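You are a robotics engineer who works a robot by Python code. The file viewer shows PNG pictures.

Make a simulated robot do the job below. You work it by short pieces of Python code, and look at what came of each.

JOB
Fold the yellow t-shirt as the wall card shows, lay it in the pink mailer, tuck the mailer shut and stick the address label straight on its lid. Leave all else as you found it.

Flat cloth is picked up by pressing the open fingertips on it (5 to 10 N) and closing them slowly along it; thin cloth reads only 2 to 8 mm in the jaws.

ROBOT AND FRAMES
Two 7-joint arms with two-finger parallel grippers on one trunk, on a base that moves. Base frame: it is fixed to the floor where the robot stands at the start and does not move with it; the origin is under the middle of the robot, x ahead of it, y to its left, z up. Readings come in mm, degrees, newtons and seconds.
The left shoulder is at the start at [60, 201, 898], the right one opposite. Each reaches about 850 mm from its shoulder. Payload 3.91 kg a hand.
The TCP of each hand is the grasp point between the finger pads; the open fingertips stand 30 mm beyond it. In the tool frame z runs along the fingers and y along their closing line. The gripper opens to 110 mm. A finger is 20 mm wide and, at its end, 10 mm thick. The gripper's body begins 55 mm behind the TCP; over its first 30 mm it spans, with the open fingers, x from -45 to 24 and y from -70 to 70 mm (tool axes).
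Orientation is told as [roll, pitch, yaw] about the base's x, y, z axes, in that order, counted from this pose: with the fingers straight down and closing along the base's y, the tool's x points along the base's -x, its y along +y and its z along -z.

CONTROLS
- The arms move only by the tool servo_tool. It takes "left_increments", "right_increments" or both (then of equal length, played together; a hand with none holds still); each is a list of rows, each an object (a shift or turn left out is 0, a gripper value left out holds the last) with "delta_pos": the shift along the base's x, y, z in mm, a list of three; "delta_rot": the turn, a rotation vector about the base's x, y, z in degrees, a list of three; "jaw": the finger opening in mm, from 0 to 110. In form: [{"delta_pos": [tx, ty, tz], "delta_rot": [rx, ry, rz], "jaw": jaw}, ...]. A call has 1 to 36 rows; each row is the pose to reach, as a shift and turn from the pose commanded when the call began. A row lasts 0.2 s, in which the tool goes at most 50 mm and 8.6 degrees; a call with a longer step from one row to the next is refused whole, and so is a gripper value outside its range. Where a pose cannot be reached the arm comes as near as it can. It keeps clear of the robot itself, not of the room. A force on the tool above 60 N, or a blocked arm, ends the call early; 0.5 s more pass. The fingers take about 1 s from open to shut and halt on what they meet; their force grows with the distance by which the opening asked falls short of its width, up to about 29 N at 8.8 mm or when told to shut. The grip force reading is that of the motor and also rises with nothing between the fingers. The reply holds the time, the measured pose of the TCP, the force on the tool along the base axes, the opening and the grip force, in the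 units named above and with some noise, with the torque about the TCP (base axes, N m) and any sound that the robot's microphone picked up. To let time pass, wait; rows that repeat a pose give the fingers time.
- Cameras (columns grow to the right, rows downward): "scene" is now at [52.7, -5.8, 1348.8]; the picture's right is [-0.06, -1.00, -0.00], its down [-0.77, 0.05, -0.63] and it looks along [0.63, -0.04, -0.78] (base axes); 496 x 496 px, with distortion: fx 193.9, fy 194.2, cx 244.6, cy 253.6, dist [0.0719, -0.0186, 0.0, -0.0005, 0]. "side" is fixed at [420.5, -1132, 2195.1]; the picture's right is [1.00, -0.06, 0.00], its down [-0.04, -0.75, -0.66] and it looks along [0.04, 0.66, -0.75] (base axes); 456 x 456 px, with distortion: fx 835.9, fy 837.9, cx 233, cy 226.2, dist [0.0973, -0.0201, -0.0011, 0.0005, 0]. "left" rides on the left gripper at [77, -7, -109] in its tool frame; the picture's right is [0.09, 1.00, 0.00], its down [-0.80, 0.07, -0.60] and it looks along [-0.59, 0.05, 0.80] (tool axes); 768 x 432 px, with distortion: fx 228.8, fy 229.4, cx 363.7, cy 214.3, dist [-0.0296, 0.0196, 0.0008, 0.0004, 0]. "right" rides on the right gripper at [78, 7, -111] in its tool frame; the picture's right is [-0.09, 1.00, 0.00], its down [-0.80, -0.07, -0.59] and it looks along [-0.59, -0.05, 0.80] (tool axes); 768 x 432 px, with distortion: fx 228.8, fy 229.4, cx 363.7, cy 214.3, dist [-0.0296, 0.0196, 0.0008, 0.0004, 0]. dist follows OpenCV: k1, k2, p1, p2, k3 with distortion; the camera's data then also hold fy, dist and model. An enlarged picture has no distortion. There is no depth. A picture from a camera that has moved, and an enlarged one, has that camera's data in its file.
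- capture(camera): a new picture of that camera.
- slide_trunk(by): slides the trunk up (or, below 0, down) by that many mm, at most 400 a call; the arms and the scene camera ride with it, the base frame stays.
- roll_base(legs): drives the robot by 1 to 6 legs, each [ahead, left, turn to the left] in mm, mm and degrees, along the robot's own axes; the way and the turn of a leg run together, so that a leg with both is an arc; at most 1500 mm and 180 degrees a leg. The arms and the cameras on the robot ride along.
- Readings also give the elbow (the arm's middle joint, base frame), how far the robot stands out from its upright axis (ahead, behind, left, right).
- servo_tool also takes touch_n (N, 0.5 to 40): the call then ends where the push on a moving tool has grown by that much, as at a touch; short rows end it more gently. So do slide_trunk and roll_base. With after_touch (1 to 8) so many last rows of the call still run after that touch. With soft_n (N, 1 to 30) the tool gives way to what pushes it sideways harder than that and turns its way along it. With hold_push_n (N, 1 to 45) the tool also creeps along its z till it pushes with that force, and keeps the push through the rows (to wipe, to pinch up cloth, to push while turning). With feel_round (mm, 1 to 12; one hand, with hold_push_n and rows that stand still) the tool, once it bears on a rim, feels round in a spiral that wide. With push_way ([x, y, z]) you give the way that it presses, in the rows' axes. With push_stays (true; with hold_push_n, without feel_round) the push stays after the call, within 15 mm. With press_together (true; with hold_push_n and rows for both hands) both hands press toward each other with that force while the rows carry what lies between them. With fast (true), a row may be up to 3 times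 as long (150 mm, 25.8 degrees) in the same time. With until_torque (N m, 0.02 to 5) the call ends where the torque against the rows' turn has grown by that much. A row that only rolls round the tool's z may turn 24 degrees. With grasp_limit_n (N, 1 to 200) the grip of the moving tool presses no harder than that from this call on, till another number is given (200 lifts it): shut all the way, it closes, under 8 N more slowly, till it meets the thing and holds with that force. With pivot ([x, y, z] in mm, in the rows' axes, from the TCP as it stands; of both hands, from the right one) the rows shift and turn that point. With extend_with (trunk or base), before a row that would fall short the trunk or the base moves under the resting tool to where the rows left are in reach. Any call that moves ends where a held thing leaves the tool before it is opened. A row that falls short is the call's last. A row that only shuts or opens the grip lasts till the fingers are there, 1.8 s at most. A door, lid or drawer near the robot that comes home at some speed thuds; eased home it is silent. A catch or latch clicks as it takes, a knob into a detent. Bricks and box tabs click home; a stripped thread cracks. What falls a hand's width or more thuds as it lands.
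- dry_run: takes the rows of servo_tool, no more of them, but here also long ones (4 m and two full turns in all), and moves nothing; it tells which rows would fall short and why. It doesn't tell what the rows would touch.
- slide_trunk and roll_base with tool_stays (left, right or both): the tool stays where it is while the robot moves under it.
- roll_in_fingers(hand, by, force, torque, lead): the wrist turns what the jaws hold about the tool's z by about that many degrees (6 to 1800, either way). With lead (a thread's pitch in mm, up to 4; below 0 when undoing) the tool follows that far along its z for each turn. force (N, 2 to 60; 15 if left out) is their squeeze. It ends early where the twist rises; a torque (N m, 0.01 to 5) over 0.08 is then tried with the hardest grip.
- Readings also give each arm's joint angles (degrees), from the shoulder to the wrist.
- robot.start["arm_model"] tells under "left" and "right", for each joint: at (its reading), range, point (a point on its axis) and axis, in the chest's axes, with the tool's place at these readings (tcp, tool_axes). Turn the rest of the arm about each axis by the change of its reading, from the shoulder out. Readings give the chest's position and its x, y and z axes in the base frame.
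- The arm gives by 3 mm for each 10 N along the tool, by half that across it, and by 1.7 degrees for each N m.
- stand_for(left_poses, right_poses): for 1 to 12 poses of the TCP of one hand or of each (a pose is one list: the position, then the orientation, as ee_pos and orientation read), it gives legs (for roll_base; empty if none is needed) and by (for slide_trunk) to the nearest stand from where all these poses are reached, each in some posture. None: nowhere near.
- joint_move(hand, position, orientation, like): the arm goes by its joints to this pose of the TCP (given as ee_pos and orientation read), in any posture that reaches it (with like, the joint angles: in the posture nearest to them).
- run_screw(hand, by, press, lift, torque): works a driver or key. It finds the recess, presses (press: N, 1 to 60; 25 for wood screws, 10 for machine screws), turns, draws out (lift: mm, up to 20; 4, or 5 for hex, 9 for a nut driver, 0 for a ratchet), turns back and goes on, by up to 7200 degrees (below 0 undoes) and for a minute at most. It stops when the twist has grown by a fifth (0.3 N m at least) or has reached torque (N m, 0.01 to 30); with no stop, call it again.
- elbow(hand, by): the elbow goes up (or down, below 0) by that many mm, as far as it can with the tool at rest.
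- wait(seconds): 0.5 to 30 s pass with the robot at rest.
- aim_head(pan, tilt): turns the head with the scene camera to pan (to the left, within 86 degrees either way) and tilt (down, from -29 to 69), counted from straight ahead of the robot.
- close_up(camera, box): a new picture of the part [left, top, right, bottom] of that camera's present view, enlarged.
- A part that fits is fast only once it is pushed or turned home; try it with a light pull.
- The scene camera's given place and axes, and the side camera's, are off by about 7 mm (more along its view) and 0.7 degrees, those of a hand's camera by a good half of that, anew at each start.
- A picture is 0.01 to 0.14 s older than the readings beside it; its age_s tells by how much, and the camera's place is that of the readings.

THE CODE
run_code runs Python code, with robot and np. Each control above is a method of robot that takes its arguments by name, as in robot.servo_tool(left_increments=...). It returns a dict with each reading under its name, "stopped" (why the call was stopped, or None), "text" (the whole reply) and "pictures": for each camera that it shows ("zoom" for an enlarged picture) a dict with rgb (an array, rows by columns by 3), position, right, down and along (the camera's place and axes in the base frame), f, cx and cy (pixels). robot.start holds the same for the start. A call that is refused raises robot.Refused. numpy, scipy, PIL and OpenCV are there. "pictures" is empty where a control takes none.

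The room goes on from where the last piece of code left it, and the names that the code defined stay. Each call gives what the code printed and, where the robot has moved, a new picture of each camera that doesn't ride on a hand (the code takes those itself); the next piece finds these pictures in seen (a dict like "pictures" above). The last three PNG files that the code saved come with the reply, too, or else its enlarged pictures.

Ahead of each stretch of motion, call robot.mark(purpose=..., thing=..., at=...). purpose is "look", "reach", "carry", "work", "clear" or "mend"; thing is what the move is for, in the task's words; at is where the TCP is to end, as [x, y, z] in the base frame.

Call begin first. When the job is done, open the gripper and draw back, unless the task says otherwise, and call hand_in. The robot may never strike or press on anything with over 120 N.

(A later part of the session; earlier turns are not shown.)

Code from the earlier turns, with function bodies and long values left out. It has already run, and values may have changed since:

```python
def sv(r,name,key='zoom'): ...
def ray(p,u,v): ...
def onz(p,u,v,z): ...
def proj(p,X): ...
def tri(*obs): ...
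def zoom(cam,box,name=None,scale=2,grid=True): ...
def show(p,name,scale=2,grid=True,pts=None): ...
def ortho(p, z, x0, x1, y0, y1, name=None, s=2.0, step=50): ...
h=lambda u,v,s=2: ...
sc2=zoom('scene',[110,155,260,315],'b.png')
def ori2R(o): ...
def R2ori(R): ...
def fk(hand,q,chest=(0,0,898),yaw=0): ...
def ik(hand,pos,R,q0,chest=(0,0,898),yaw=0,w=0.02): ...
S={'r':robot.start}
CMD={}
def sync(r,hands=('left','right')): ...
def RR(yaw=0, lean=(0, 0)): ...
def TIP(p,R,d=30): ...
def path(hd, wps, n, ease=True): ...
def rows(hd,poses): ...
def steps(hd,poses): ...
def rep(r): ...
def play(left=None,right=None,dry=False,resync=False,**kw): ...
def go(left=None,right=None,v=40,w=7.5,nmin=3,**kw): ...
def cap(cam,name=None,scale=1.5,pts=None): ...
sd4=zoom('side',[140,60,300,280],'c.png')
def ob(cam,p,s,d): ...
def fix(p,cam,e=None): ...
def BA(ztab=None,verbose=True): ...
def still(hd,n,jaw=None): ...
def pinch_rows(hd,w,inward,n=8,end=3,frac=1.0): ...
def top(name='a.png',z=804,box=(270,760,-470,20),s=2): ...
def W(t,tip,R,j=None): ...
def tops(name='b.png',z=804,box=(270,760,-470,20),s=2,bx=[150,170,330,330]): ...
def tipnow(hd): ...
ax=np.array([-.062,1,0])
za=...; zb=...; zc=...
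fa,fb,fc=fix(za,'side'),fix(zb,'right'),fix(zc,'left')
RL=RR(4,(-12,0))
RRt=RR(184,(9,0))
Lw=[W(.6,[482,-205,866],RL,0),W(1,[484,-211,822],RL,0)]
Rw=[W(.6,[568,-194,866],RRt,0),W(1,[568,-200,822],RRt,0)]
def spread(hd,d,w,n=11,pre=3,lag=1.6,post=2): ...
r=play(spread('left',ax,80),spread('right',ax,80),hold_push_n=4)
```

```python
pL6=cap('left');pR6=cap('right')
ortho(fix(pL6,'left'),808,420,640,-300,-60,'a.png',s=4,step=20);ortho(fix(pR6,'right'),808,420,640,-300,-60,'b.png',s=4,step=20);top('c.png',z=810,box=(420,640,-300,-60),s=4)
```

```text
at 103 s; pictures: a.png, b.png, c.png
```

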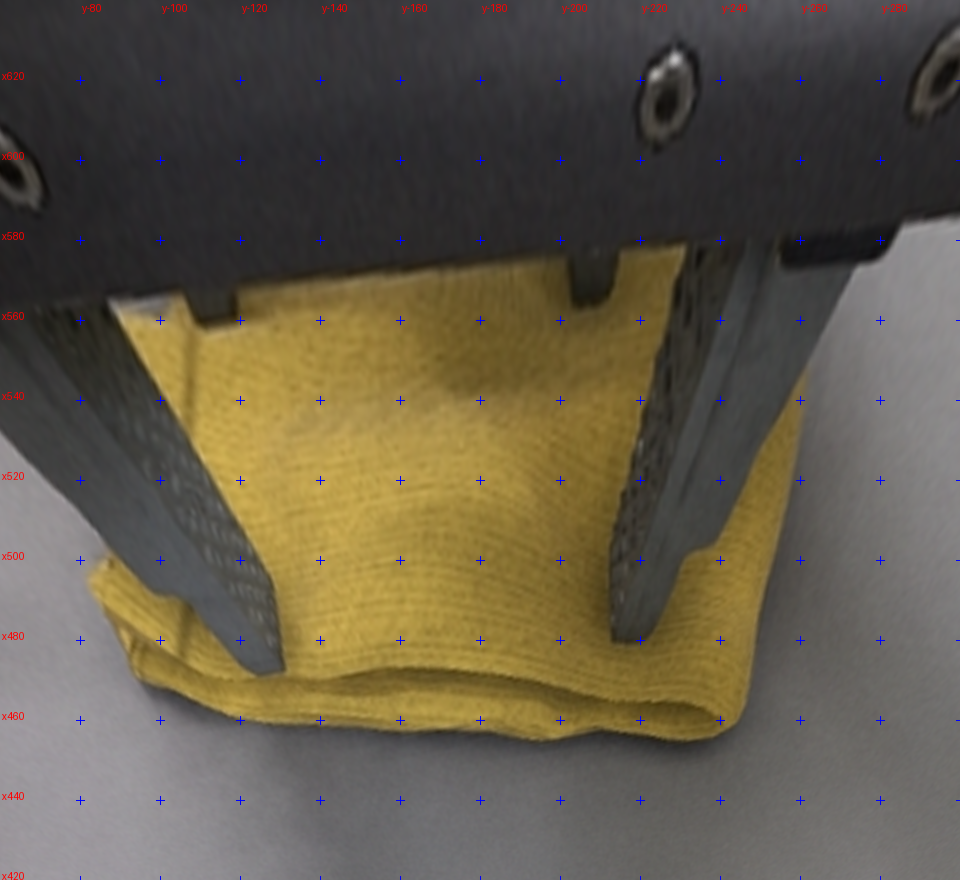

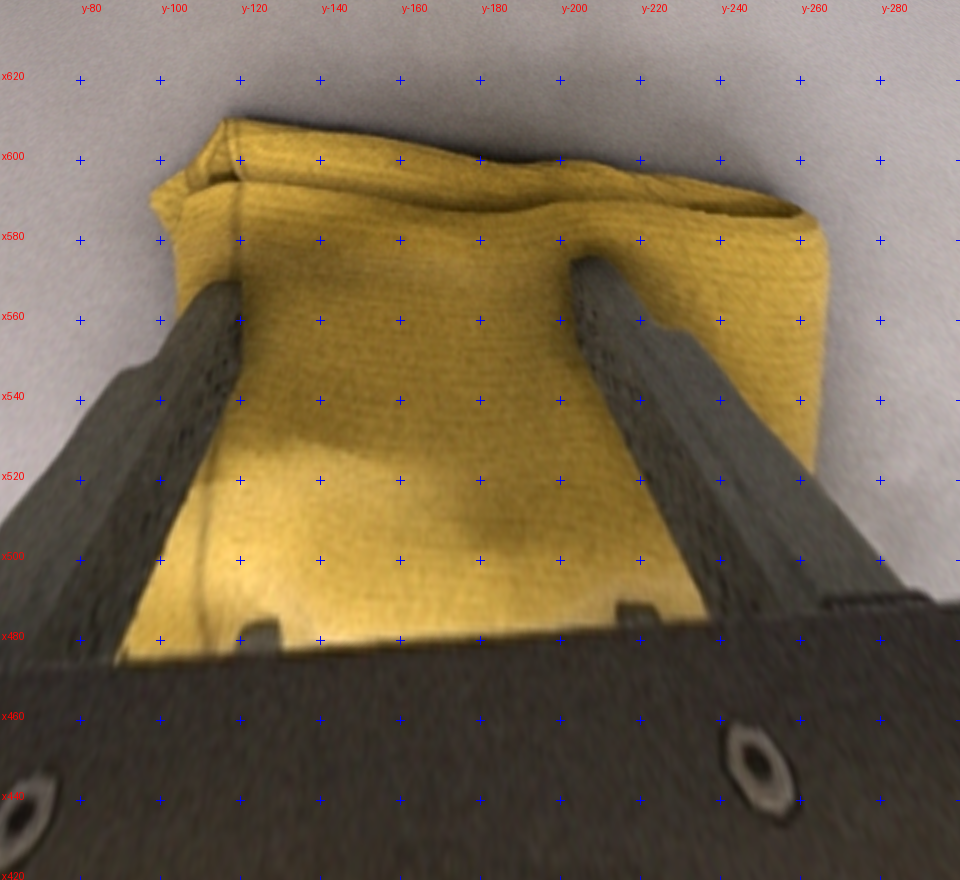

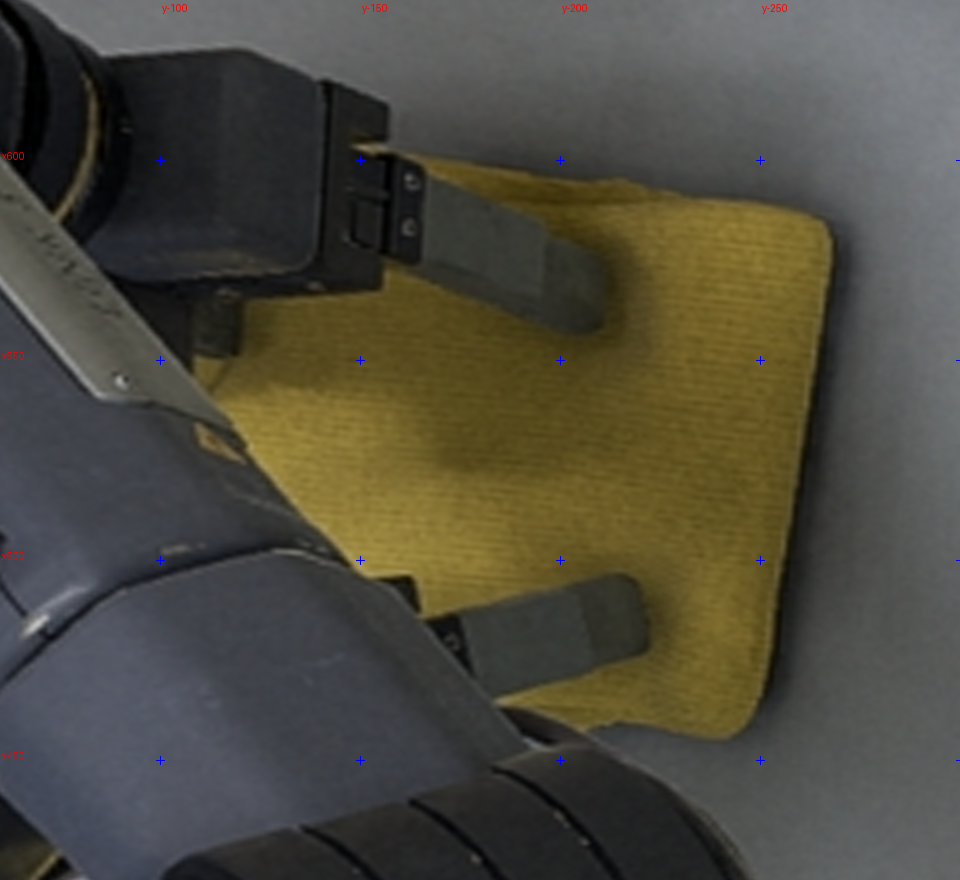

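```python
CMD['right'][0]+=2*CMD['right'][1][:,2]
a_=np.array([.14,.99,0]);a_/=np.linalg.norm(a_);nose=np.array([523,-259,0.])
TH=30;RS=RR(-8,(-TH*a_[0],-TH*a_[1]))
def Cs(w,D=31): return nose+a_*(D-w/2*np.cos(np.radians(TH)))+[0,0,806+w/4]
Rw=[W(.15,[570,-165,848],RR(172,(7,-2)),76),W(.45,[572,-270,885],RR(108,(2,-14)),60),W(.78,[545,-280,870],RR(32,(-2,-26)),46),W(1,Cs(42)-a_*8+[0,0,14],RS,42)]
r=go(None,Rw,w=8.4,dry=True)
```

```text
rows 34
right max step 18.1 mm 8.3 deg
right hand would fall short: row 32, 33, 34 (row 32: joint 7 at its end (1 is at the shoulder); short by 2.0 mm and 117.0 degrees; another posture of the arm reaches the last pose; with extend_with the robot looks for a place from which the rows are in reach)
at 103 s; pictures: scene, side
```

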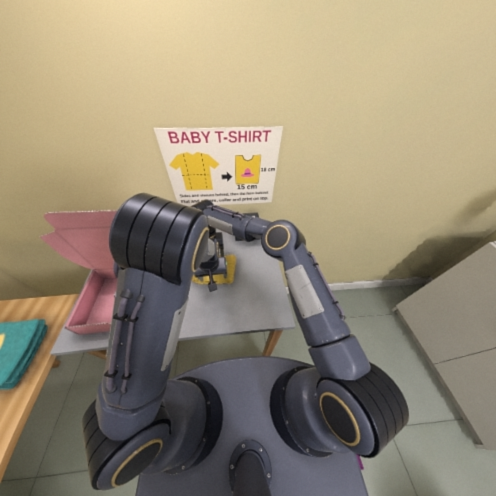

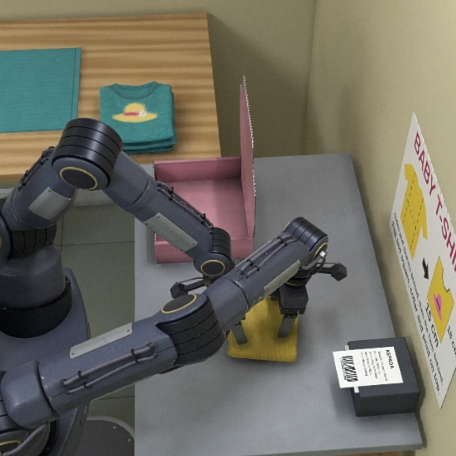

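```python
robot.mark(purpose='reach',thing='fold edge of the folded yellow t-shirt',at=list(TIP(Cs(42),RS)))
r=go(None,[W(.28,[570,-165,848],RR(168,(7,-2)),76),W(1,[570,-272,880],RR(100,(2,-15)),58)],w=8.4)
Rw=[W(.6,[543,-280,866],RR(34,(-2,-26)),46),W(1,Cs(42)-a_*8+[0,0,14],RS,42)]
r=go(None,Rw,w=8.4,dry=True)
if 'every row' in r['text']:
    r=go(None,Rw,w=8.4)
    zb=zoom('right',[240,70,520,270],'b.png',1.5);top('a.png',z=810,box=(420,640,-330,-60),s=3.5)
```

```text
t 106.5 stopped: None
  left ee_pos=[477.6, -171.0, 840.6] orientation=[-0.9, -12.2, 4.2] contact_force=[0.0, -0.5, 2.7] finger_gap=79.6 grasp_force=0.0 elbow=[241.0, -198.0, 1288.0]
  right ee_pos=[571.5, -279.2, 910.9] orientation=[-1.3, -14.8, 100.3] contact_force=[0.7, 0.1, 0.3] finger_gap=59.7 grasp_force=0.0 elbow=[349.0, -550.0, 1201.0]
  | right joints allow a turn about the tool's z of: [280.0, -120.0]
rows 17
right max step 7.9 mm 8.0 deg
every row is in reach
t 110.3 stopped: None
  left ee_pos=[477.6, -170.9, 840.6] orientation=[-0.9, -12.2, 4.2] contact_force=[-0.1, -0.3, 2.9] finger_gap=79.6 grasp_force=0.1 elbow=[241.0, -198.0, 1288.0]
  right ee_pos=[521.6, -267.9, 858.2] orientation=[29.2, 0.1, -7.5] contact_force=[1.1, 0.5, 0.2] finger_gap=42.5 grasp_force=0.0 elbow=[325.0, -547.0, 1233.0]
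  | right joints allow a turn about the tool's z of: [190.0, -240.0]
at 110 s; pictures: scene, side, b.png, a.png
```

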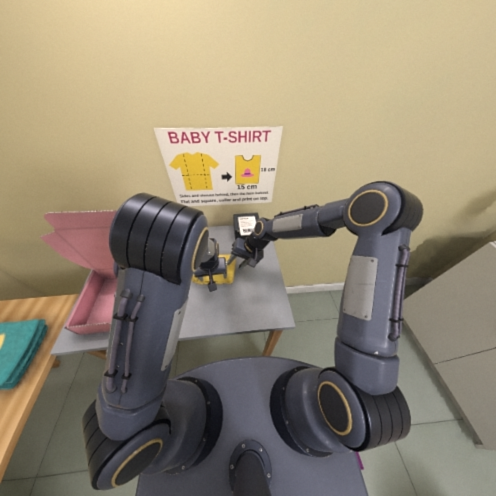

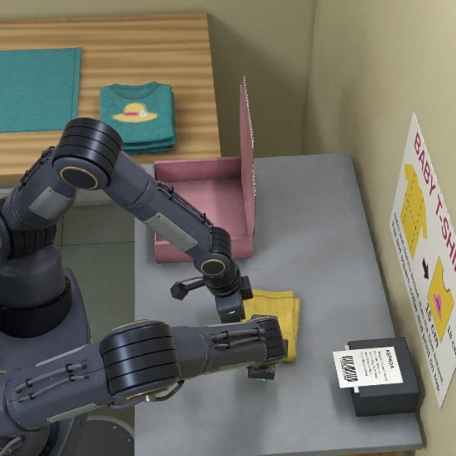

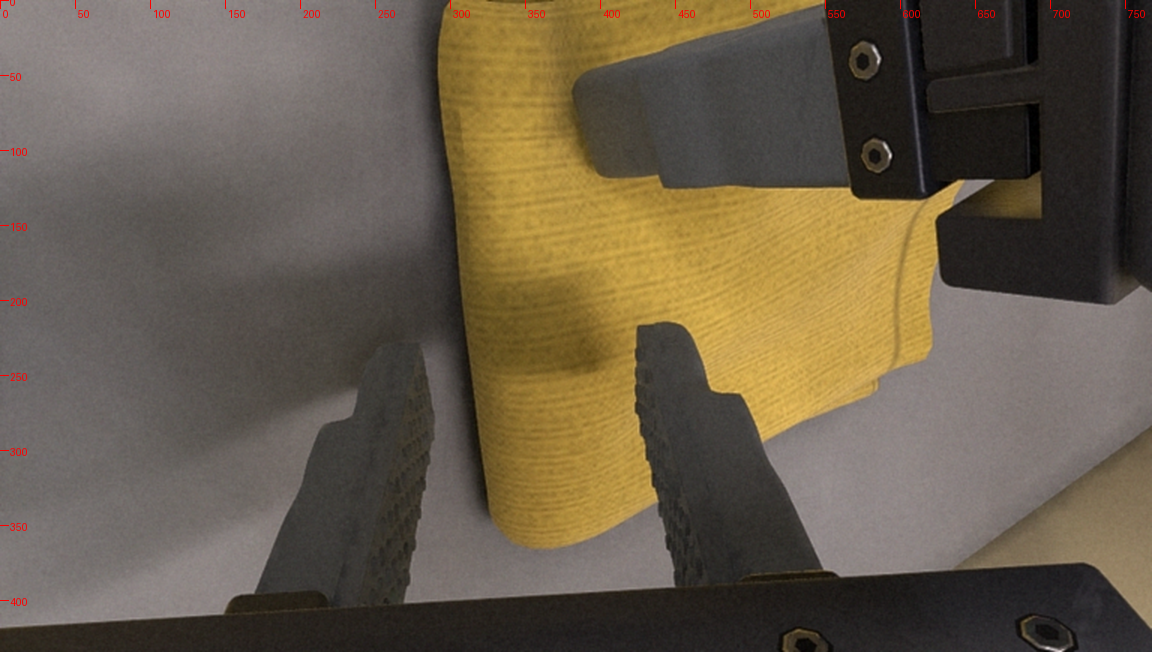

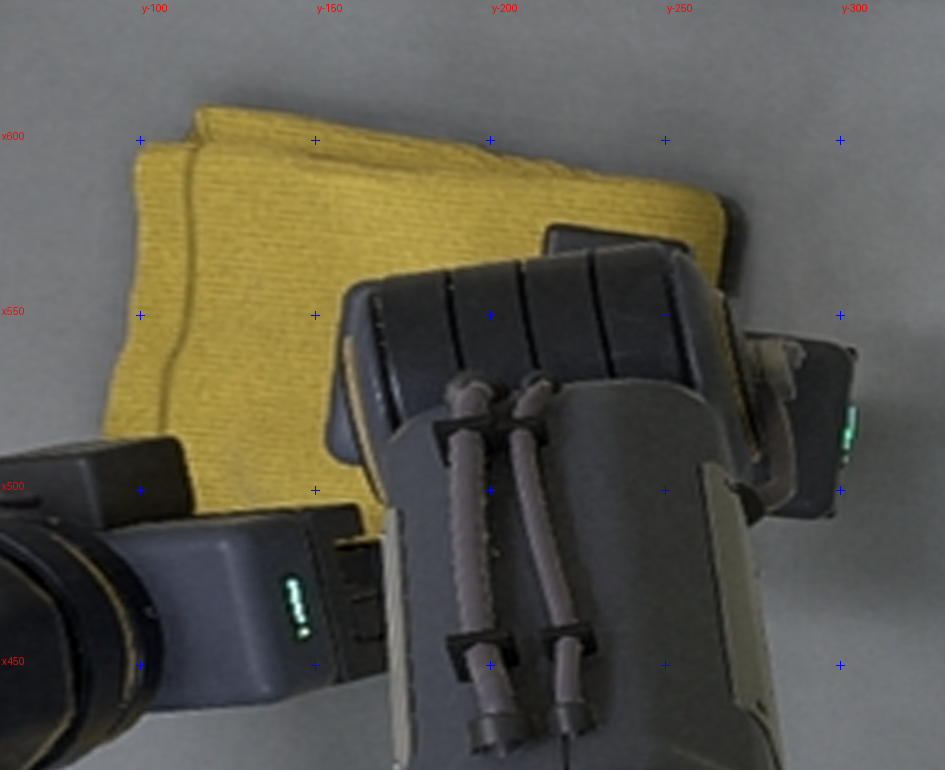

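```python
fb=fix(zb,'right');print(onz(fb,*h(462,290,1.5),812),onz(fb,*h(462,290,1.5),818))
r=go(None,[W(.7,Cs(42)-a_*4+[0,0,1.5],RS),W(1,Cs(42),RS)],nmin=5)
zoom('right',[270,100,480,250],'a.png',1.3)
```

```text
[ 509.8 -254.5  812. ] [ 506.9 -256.6  818. ]
t 111.6 stopped: None
  left ee_pos=[477.6, -170.9, 840.6] orientation=[-0.9, -12.2, 4.2] contact_force=[-0.1, -0.4, 2.7] finger_gap=79.6 grasp_force=0.1 elbow=[241.0, -198.0, 1288.0]
  right ee_pos=[521.9, -260.2, 844.1] orientation=[29.2, 0.0, -7.4] contact_force=[0.9, 0.5, 0.3] finger_gap=42.5 grasp_force=0.1 elbow=[334.0, -540.0, 1225.0]
  | right joints allow a turn about the tool's z of: [190.0, -240.0]
at 112 s; pictures: scene, side, a.png
```

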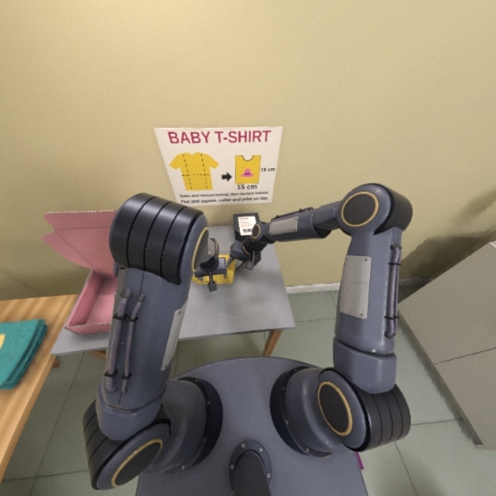

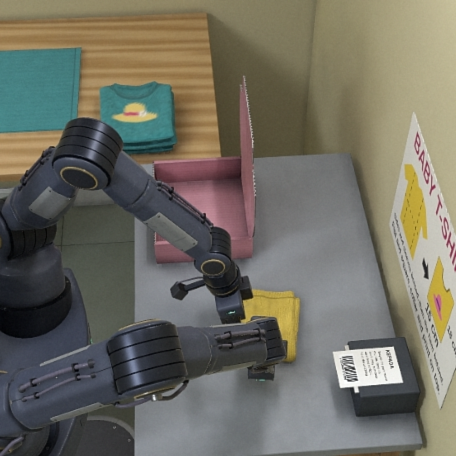

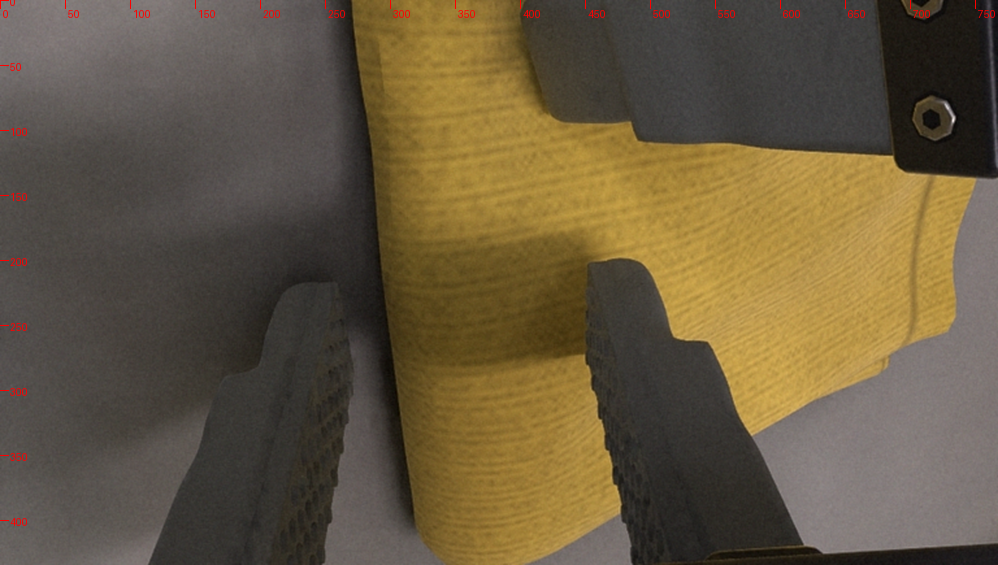

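```python
robot.mark(purpose='work',thing='grip the fold edge of the folded yellow t-shirt',at=list(TIP(Cs(9,36),RS)))
ps=[]
for i in range(1,16):
    jc=42*np.clip(1-(i-2)/11,0,1); wl=max(9,42*np.clip(1-(i-3.3)/11,0,1))
    ps.append((TIP(Cs(wl,31+5*min(1,i/3))-[0,0,1.3*min(1,i/2)],RS),RS,jc))
r=play(None,ps)
zoom('right',[270,100,480,250],'a.png',1.3);zoom('scene',[190,240,260,300],'b.png')
```

```text
t 119.6 stopped: None
  left ee_pos=[477.7, -170.8, 840.6] orientation=[-0.8, -12.3, 4.3] contact_force=[0.1, -0.2, 2.6] finger_gap=79.6 grasp_force=0.1 elbow=[241.0, -198.0, 1288.0]
  right ee_pos=[525.1, -241.1, 835.6] orientation=[29.3, 0.2, -7.9] contact_force=[0.5, -1.1, 4.0] finger_gap=8.2 grasp_force=11.2 elbow=[342.0, -525.0, 1218.0]
  | right joints allow a turn about the tool's z of: [190.0, -240.0]
at 120 s; pictures: scene, side, a.png, b.png
```

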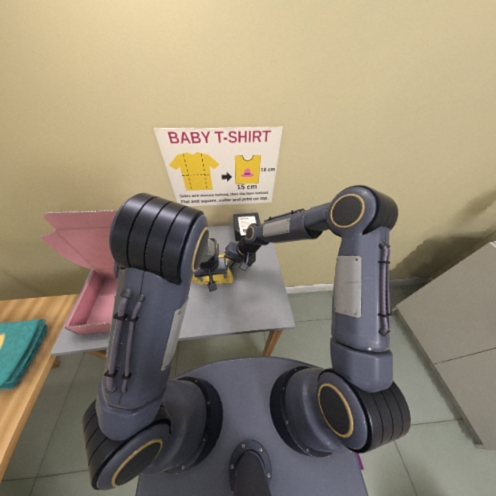

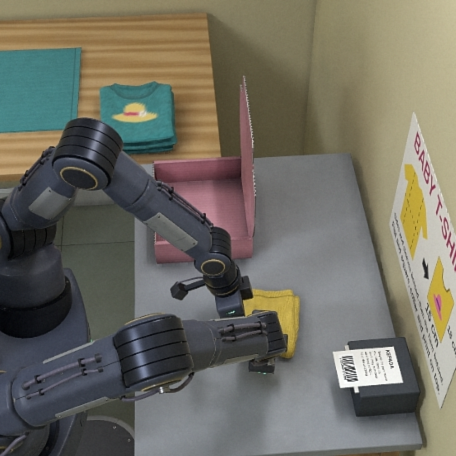

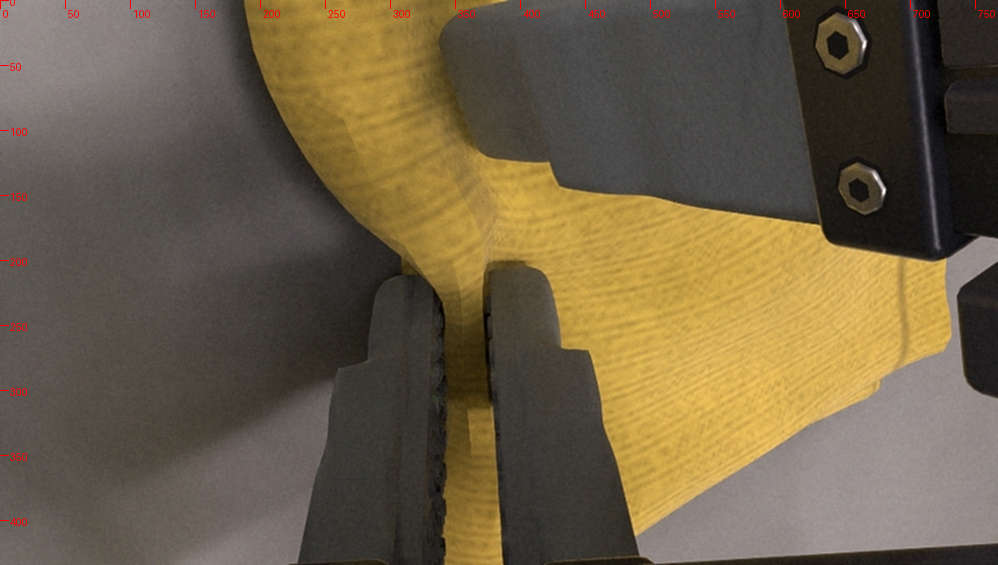

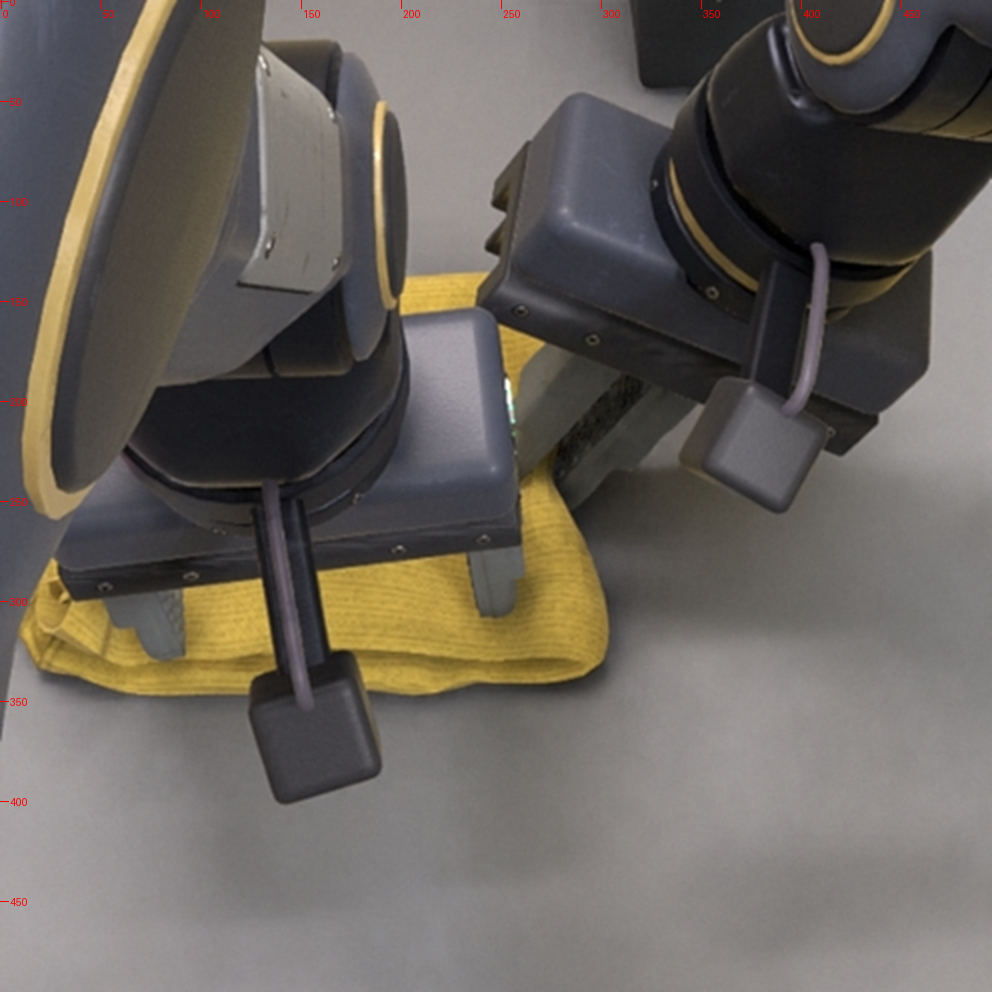

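```python
sside=fix(robot.start['pictures']['side'],'side');sscene=fix(robot.start['pictures']['scene'],'scene')
print('wood corner',tri((fix(sd4,'side'),*h(461,403)),(fix(sc2,'scene'),*h(245,706))))
for z in (650,700,750,800): print(z,onz(sside,0,178,z),onz(sside,130,172,z),onz(sside,206,13,z),onz(sscene,0,283,z),onz(sscene,143,269,z), onz(sscene,35,445,z))
show(robot.start['pictures']['scene'],'a.png',2);show(robot.capture(camera='side')['pictures']['side'],'b.png',2)
```

```text
wood corner (array([467.7, 322.1, 786. ]), [5.9, 5.9])
650 [-97.3 428.1 650. ] [235.4 430.6 650. ] [ 459.3 1122.   650. ] [542.1 932.  650. ] [563.2 402.9 650. ] [ 45.1 527.9 650. ]
700 [-80.5 377.6 700. ] [241.4 380.  700. ] [ 458.1 1049.   700. ] [507.1 865.  700. ] [526.7 373.8 700. ] [ 45.7 489.8 700. ]
750 [-63.8 327.1 750. ] [247.4 329.4 750. ] [456.8 976.1 750. ] [472.  797.9 750. ] [490.1 344.7 750. ] [ 46.3 451.8 750. ]
800 [-47.  276.6 800. ] [253.4 278.9 800. ] [455.5 903.1 800. ] [437.  730.8 800. ] [453.6 315.6 800. ] [ 47.  413.7 800. ]
at 120 s; pictures: a.png, b.png
```

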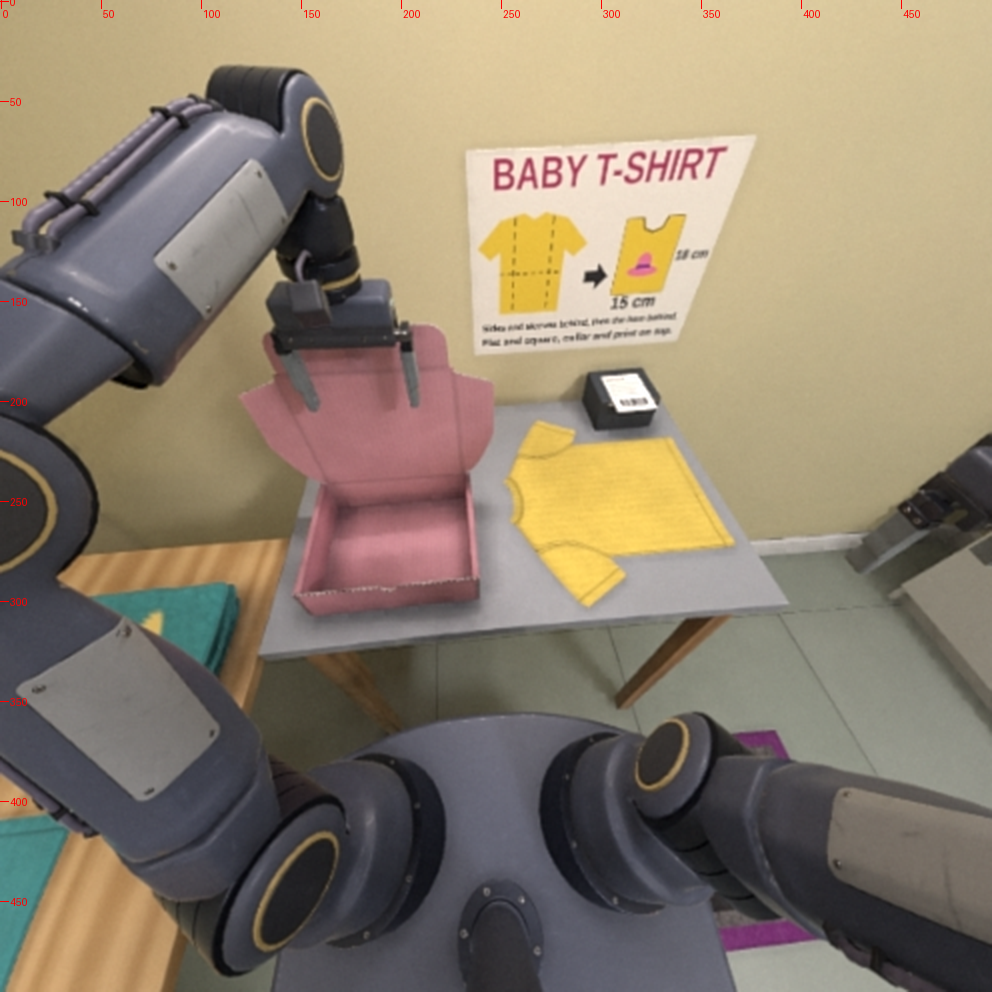

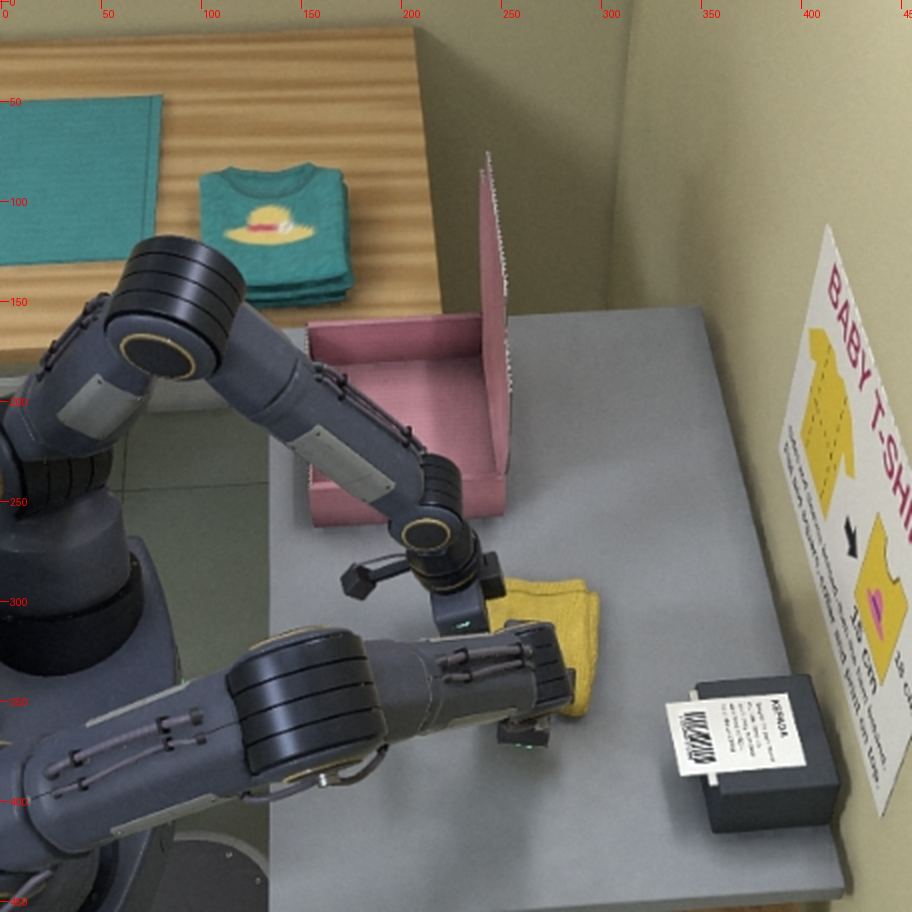

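```python
CMD['left'][0]+=1.5*CMD['left'][1][:,2]
t0=tipnow('right')
Lw=[W(.2,[470,-168,860],RR(2,(-11,0)),76),W(.55,[405,-70,990],RR(-35,(-5,0)),55),W(1,[380,170,1070],RR(-90),30)]
Rw=[W(.15,t0+[0,0,2],RS,0),W(.42,[524,-248,875],RR(-7,(-3,-22))),W(.72,[500,-305,972],RR(-3,(-1,-8))),W(1,[417,-385,1005],RR(1.4))]
r=go(Lw,Rw,v=26,dry=True)
if 'every row' in r['text']:
    robot.mark(purpose='carry',thing='folded yellow t-shirt to the pink mailer',at=[417,-385,1035])
    r=go(Lw,Rw,v=26)
    zoom('right',[240,40,520,270],'b.png',1.5);zoom('side',[150,280,310,440],'a.png');zoom('scene',[220,200,340,320],'c.png')
```

```text
rows 28
left max step 25.1 mm 5.3 deg
right max step 18.5 mm 2.1 deg
every row is in reach
t 126.4 stopped: None
  left ee_pos=[379.6, 170.1, 1100.9] orientation=[-0.1, -0.1, -90.1] contact_force=[0.2, 0.4, 0.1] finger_gap=31.6 grasp_force=0.1 elbow=[95.0, 12.0, 1341.0]
  right ee_pos=[416.7, -384.1, 1036.2] orientation=[-0.9, 0.3, 1.6] contact_force=[0.4, -0.5, -0.1] finger_gap=7.4 grasp_force=9.0 elbow=[160.0, -557.0, 1337.0]
  | left joints allow a turn about the tool's z of: [50.0, -350.0]
  | right joints allow a turn about the tool's z of: [150.0, -240.0]
at 127 s; pictures: scene, side, b.png, a.png, c.png
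```

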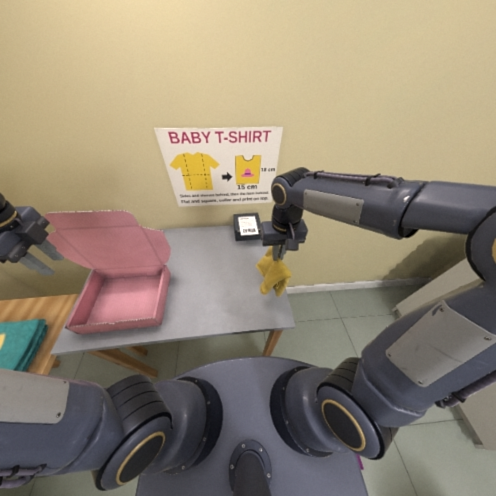

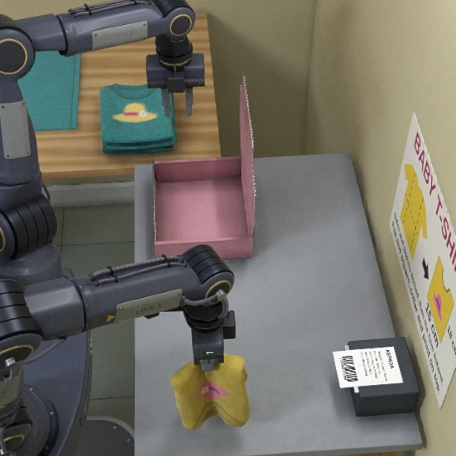

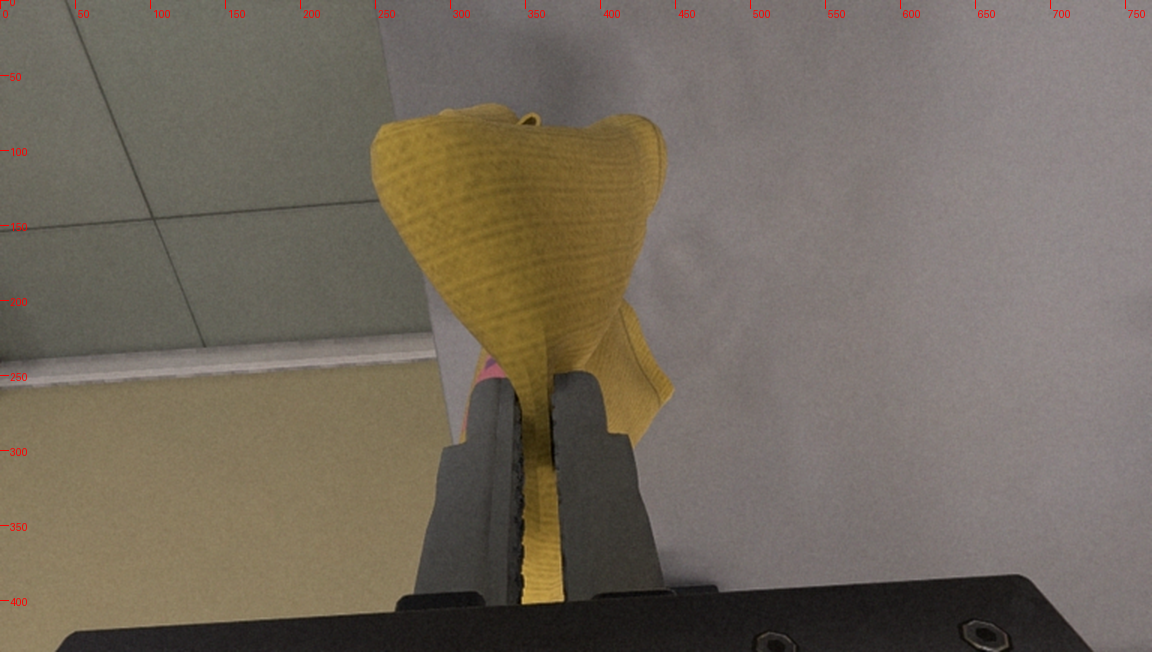

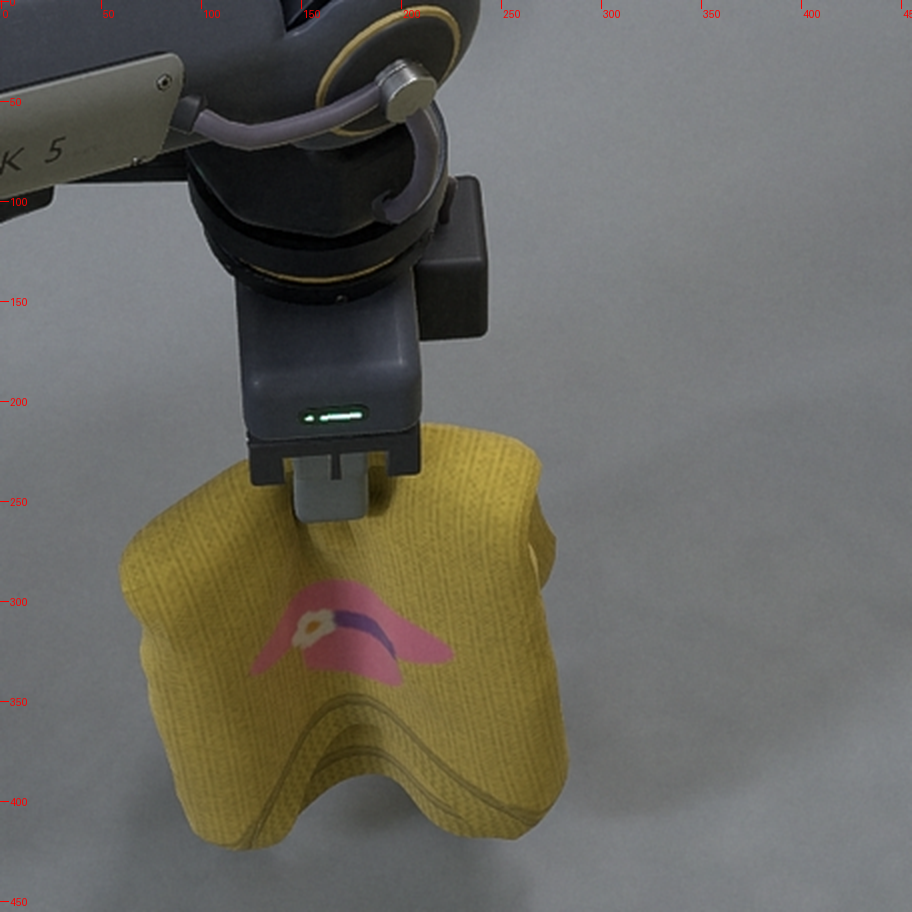

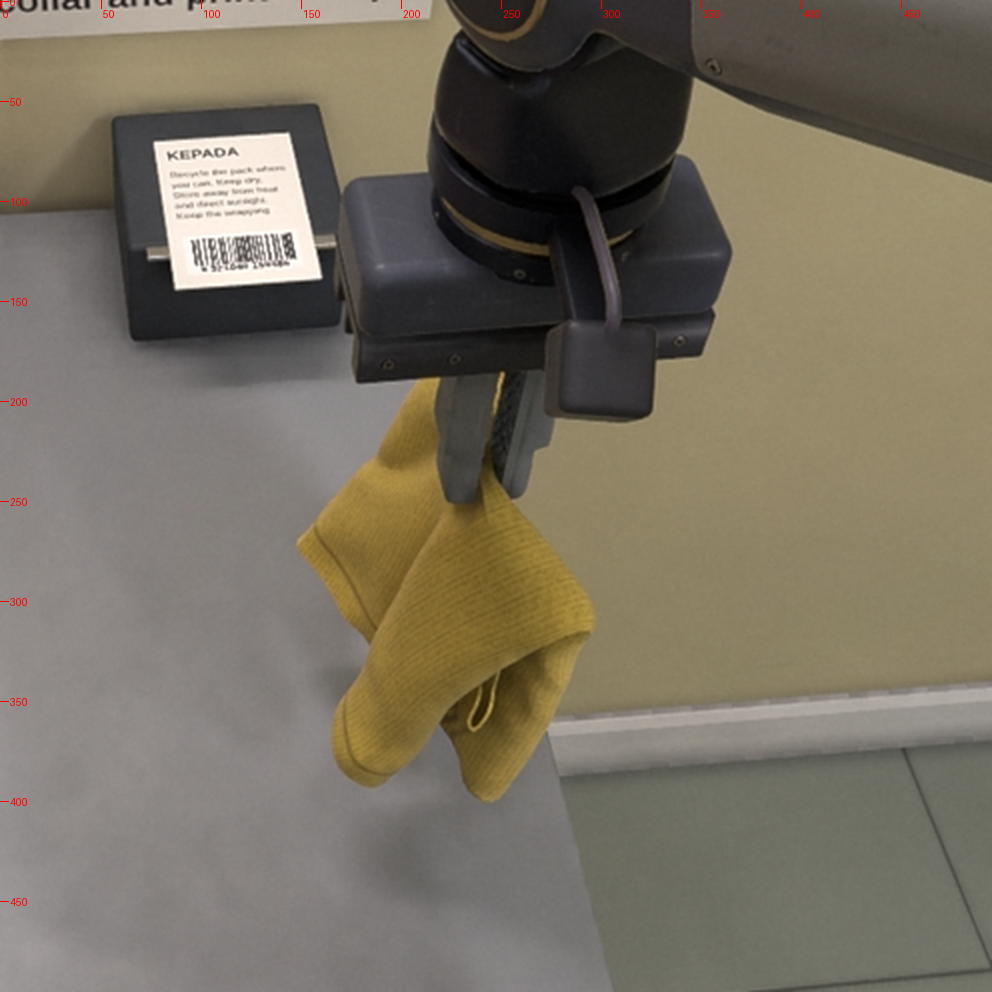

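```python
robot.mark(purpose='carry',thing='folded yellow t-shirt to the pink mailer',at=[410,-85,1036])
r=robot.roll_base(legs=[[-5,305,0]]);sync(r);rep(r);print(r['robot x, y, heading'],r['chest position'],r['chest axes'])
za=zoom('side',[130,140,290,340],'a.png');zb=zoom('scene',[150,190,330,340],'b.png');pR9=cap('right','c.png')
```

```text
t 129.7 stopped: None
  left ee_pos=[375.7, 476.6, 1099.2] orientation=[0.2, 0.3, -90.3] contact_force=[-0.1, 0.1, 0.1] finger_gap=31.6 grasp_force=0.1 elbow=[110.0, 310.0, 1342.0]
  right ee_pos=[412.9, -77.7, 1035.0] orientation=[-0.7, 0.4, 1.6] contact_force=[0.6, -0.2, 0.0] finger_gap=7.4 grasp_force=9.6 elbow=[164.0, -238.0, 1337.0]
[5.6, 22.8, 0.1] [9.2, 22.7, 1017.7] [[1.0, -0.0042, -0.0014], [0.0042, 1.0, -0.0008], [0.0014, 0.0008, 1.0]]
at 130 s; pictures: scene, side, a.png, b.png, c.png
```

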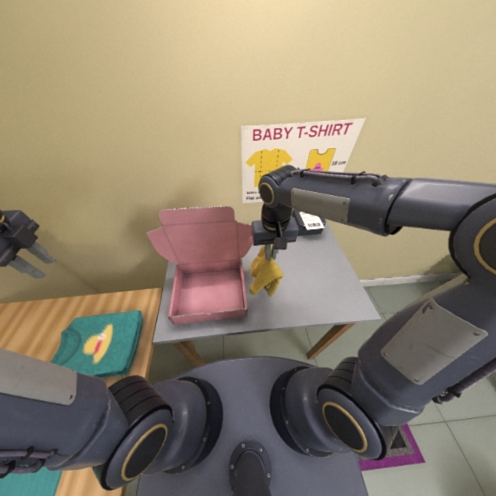

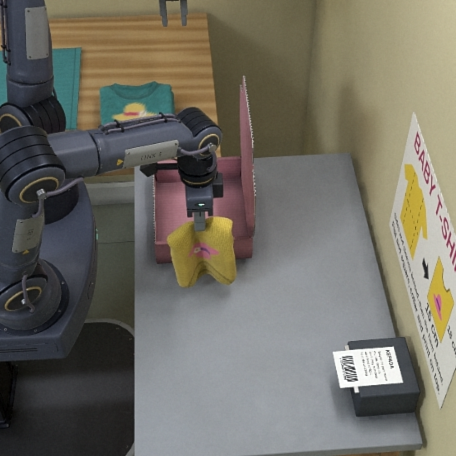

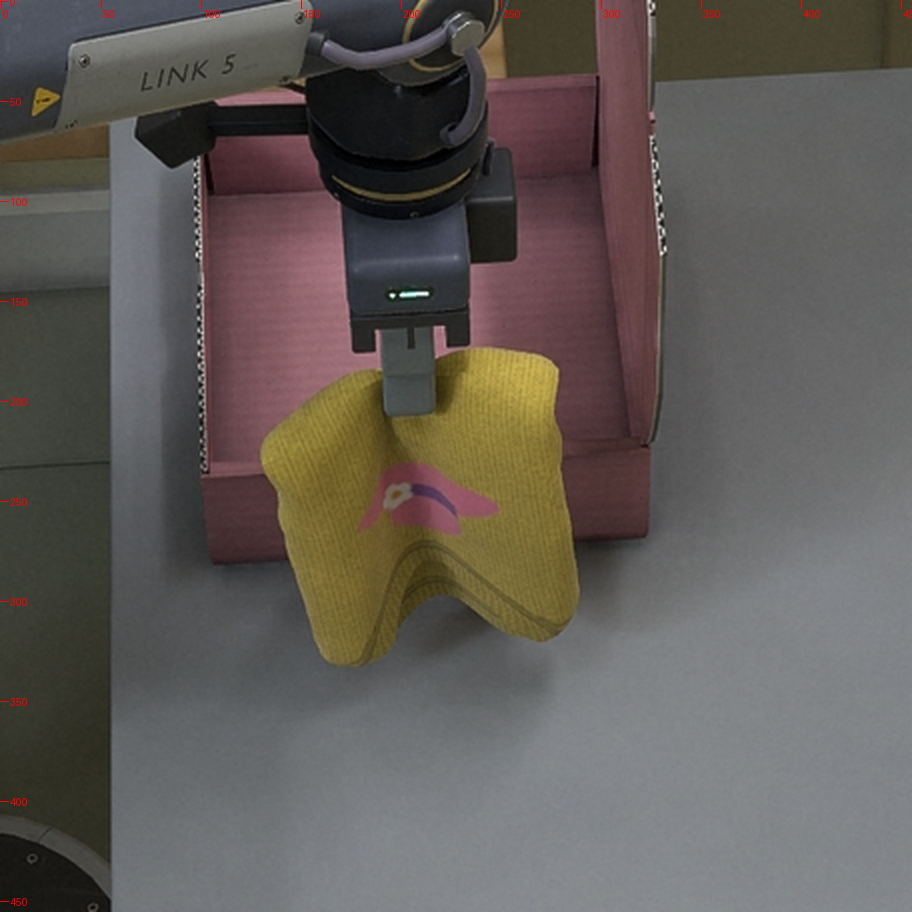

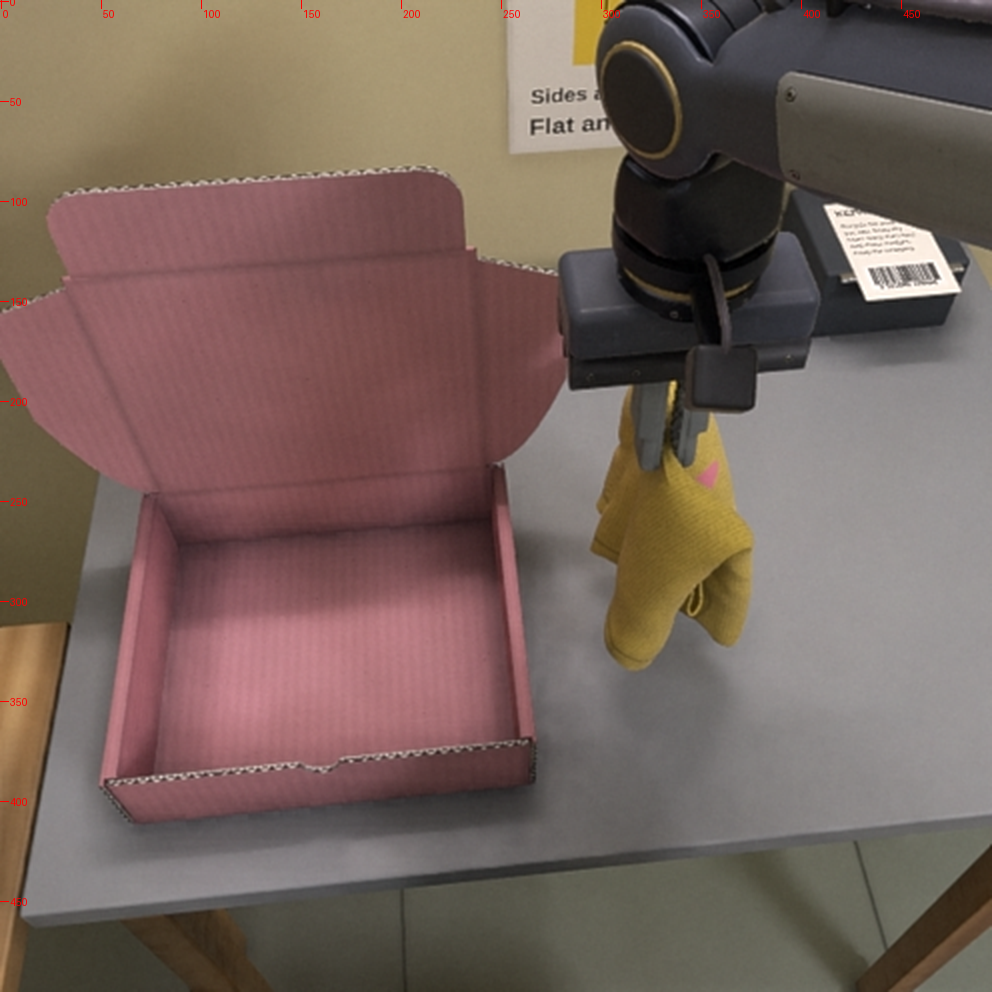

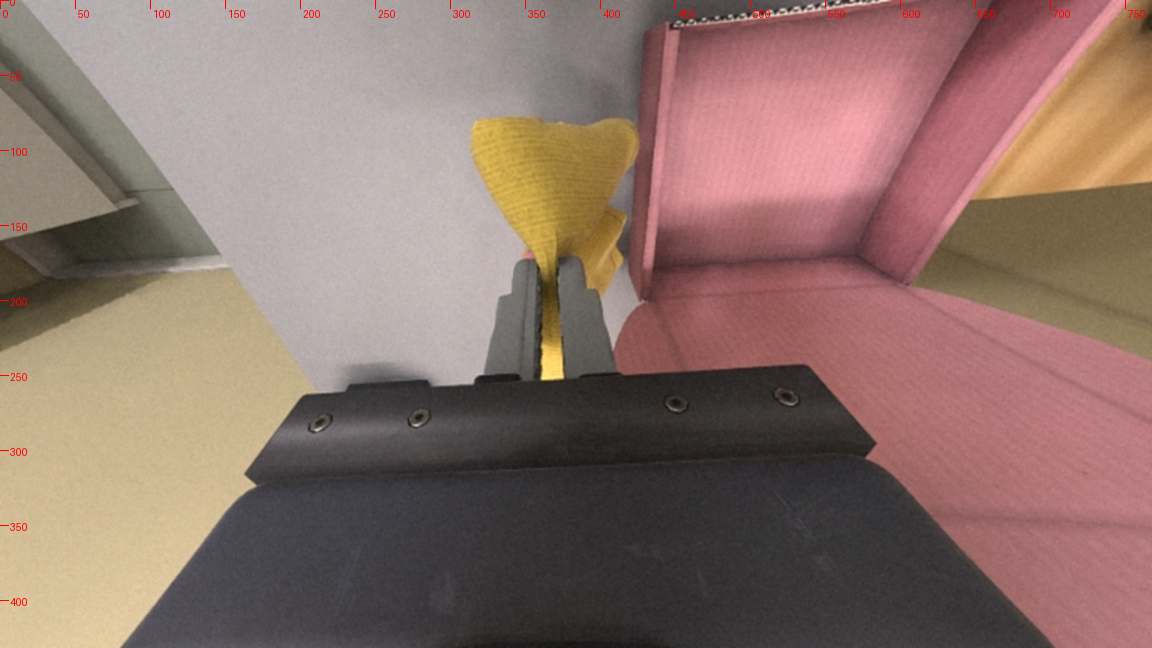

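```python
Rw=[W(.22,[411,-5,1003],RR(1.4,(0,6))),W(.45,[409,62,982],RR(1.4,(0,18))),W(.66,[408,112,935],RR(1.4,(0,31))),W(.85,[407,152,880],RR(1.4,(0,39))),W(1,[406,173,846],RR(1.4,(0,40)))]
r=go(None,Rw,v=17,dry=True)
if 'every row' in r['text']:
    robot.mark(purpose='carry',thing='folded yellow t-shirt into the pink mailer',at=list(Rw[-1][1]))
    r=go(None,Rw,v=17)
    za=zoom('side',[140,140,280,280],'a.png');zb=zoom('scene',[150,230,270,340],'b.png');pR9=cap('right','c.png')
```

```text
rows 27
right max step 16.8 mm 2.8 deg
every row is in reach
t 139.3 stopped: None
  left ee_pos=[376.0, 476.9, 1099.1] orientation=[0.2, 0.3, -90.3] contact_force=[-0.2, 0.5, 0.1] finger_gap=31.6 grasp_force=0.0 elbow=[110.0, 311.0, 1342.0]
  right ee_pos=[405.8, 192.7, 868.6] orientation=[-39.8, 0.7, 1.2] contact_force=[0.1, -0.3, 0.0] finger_gap=7.0 grasp_force=7.9 elbow=[253.0, 74.0, 1142.0]
  | right joints allow a turn about the tool's z of: [130.0, -240.0]
at 139 s; pictures: scene, side, a.png, b.png, c.png
```

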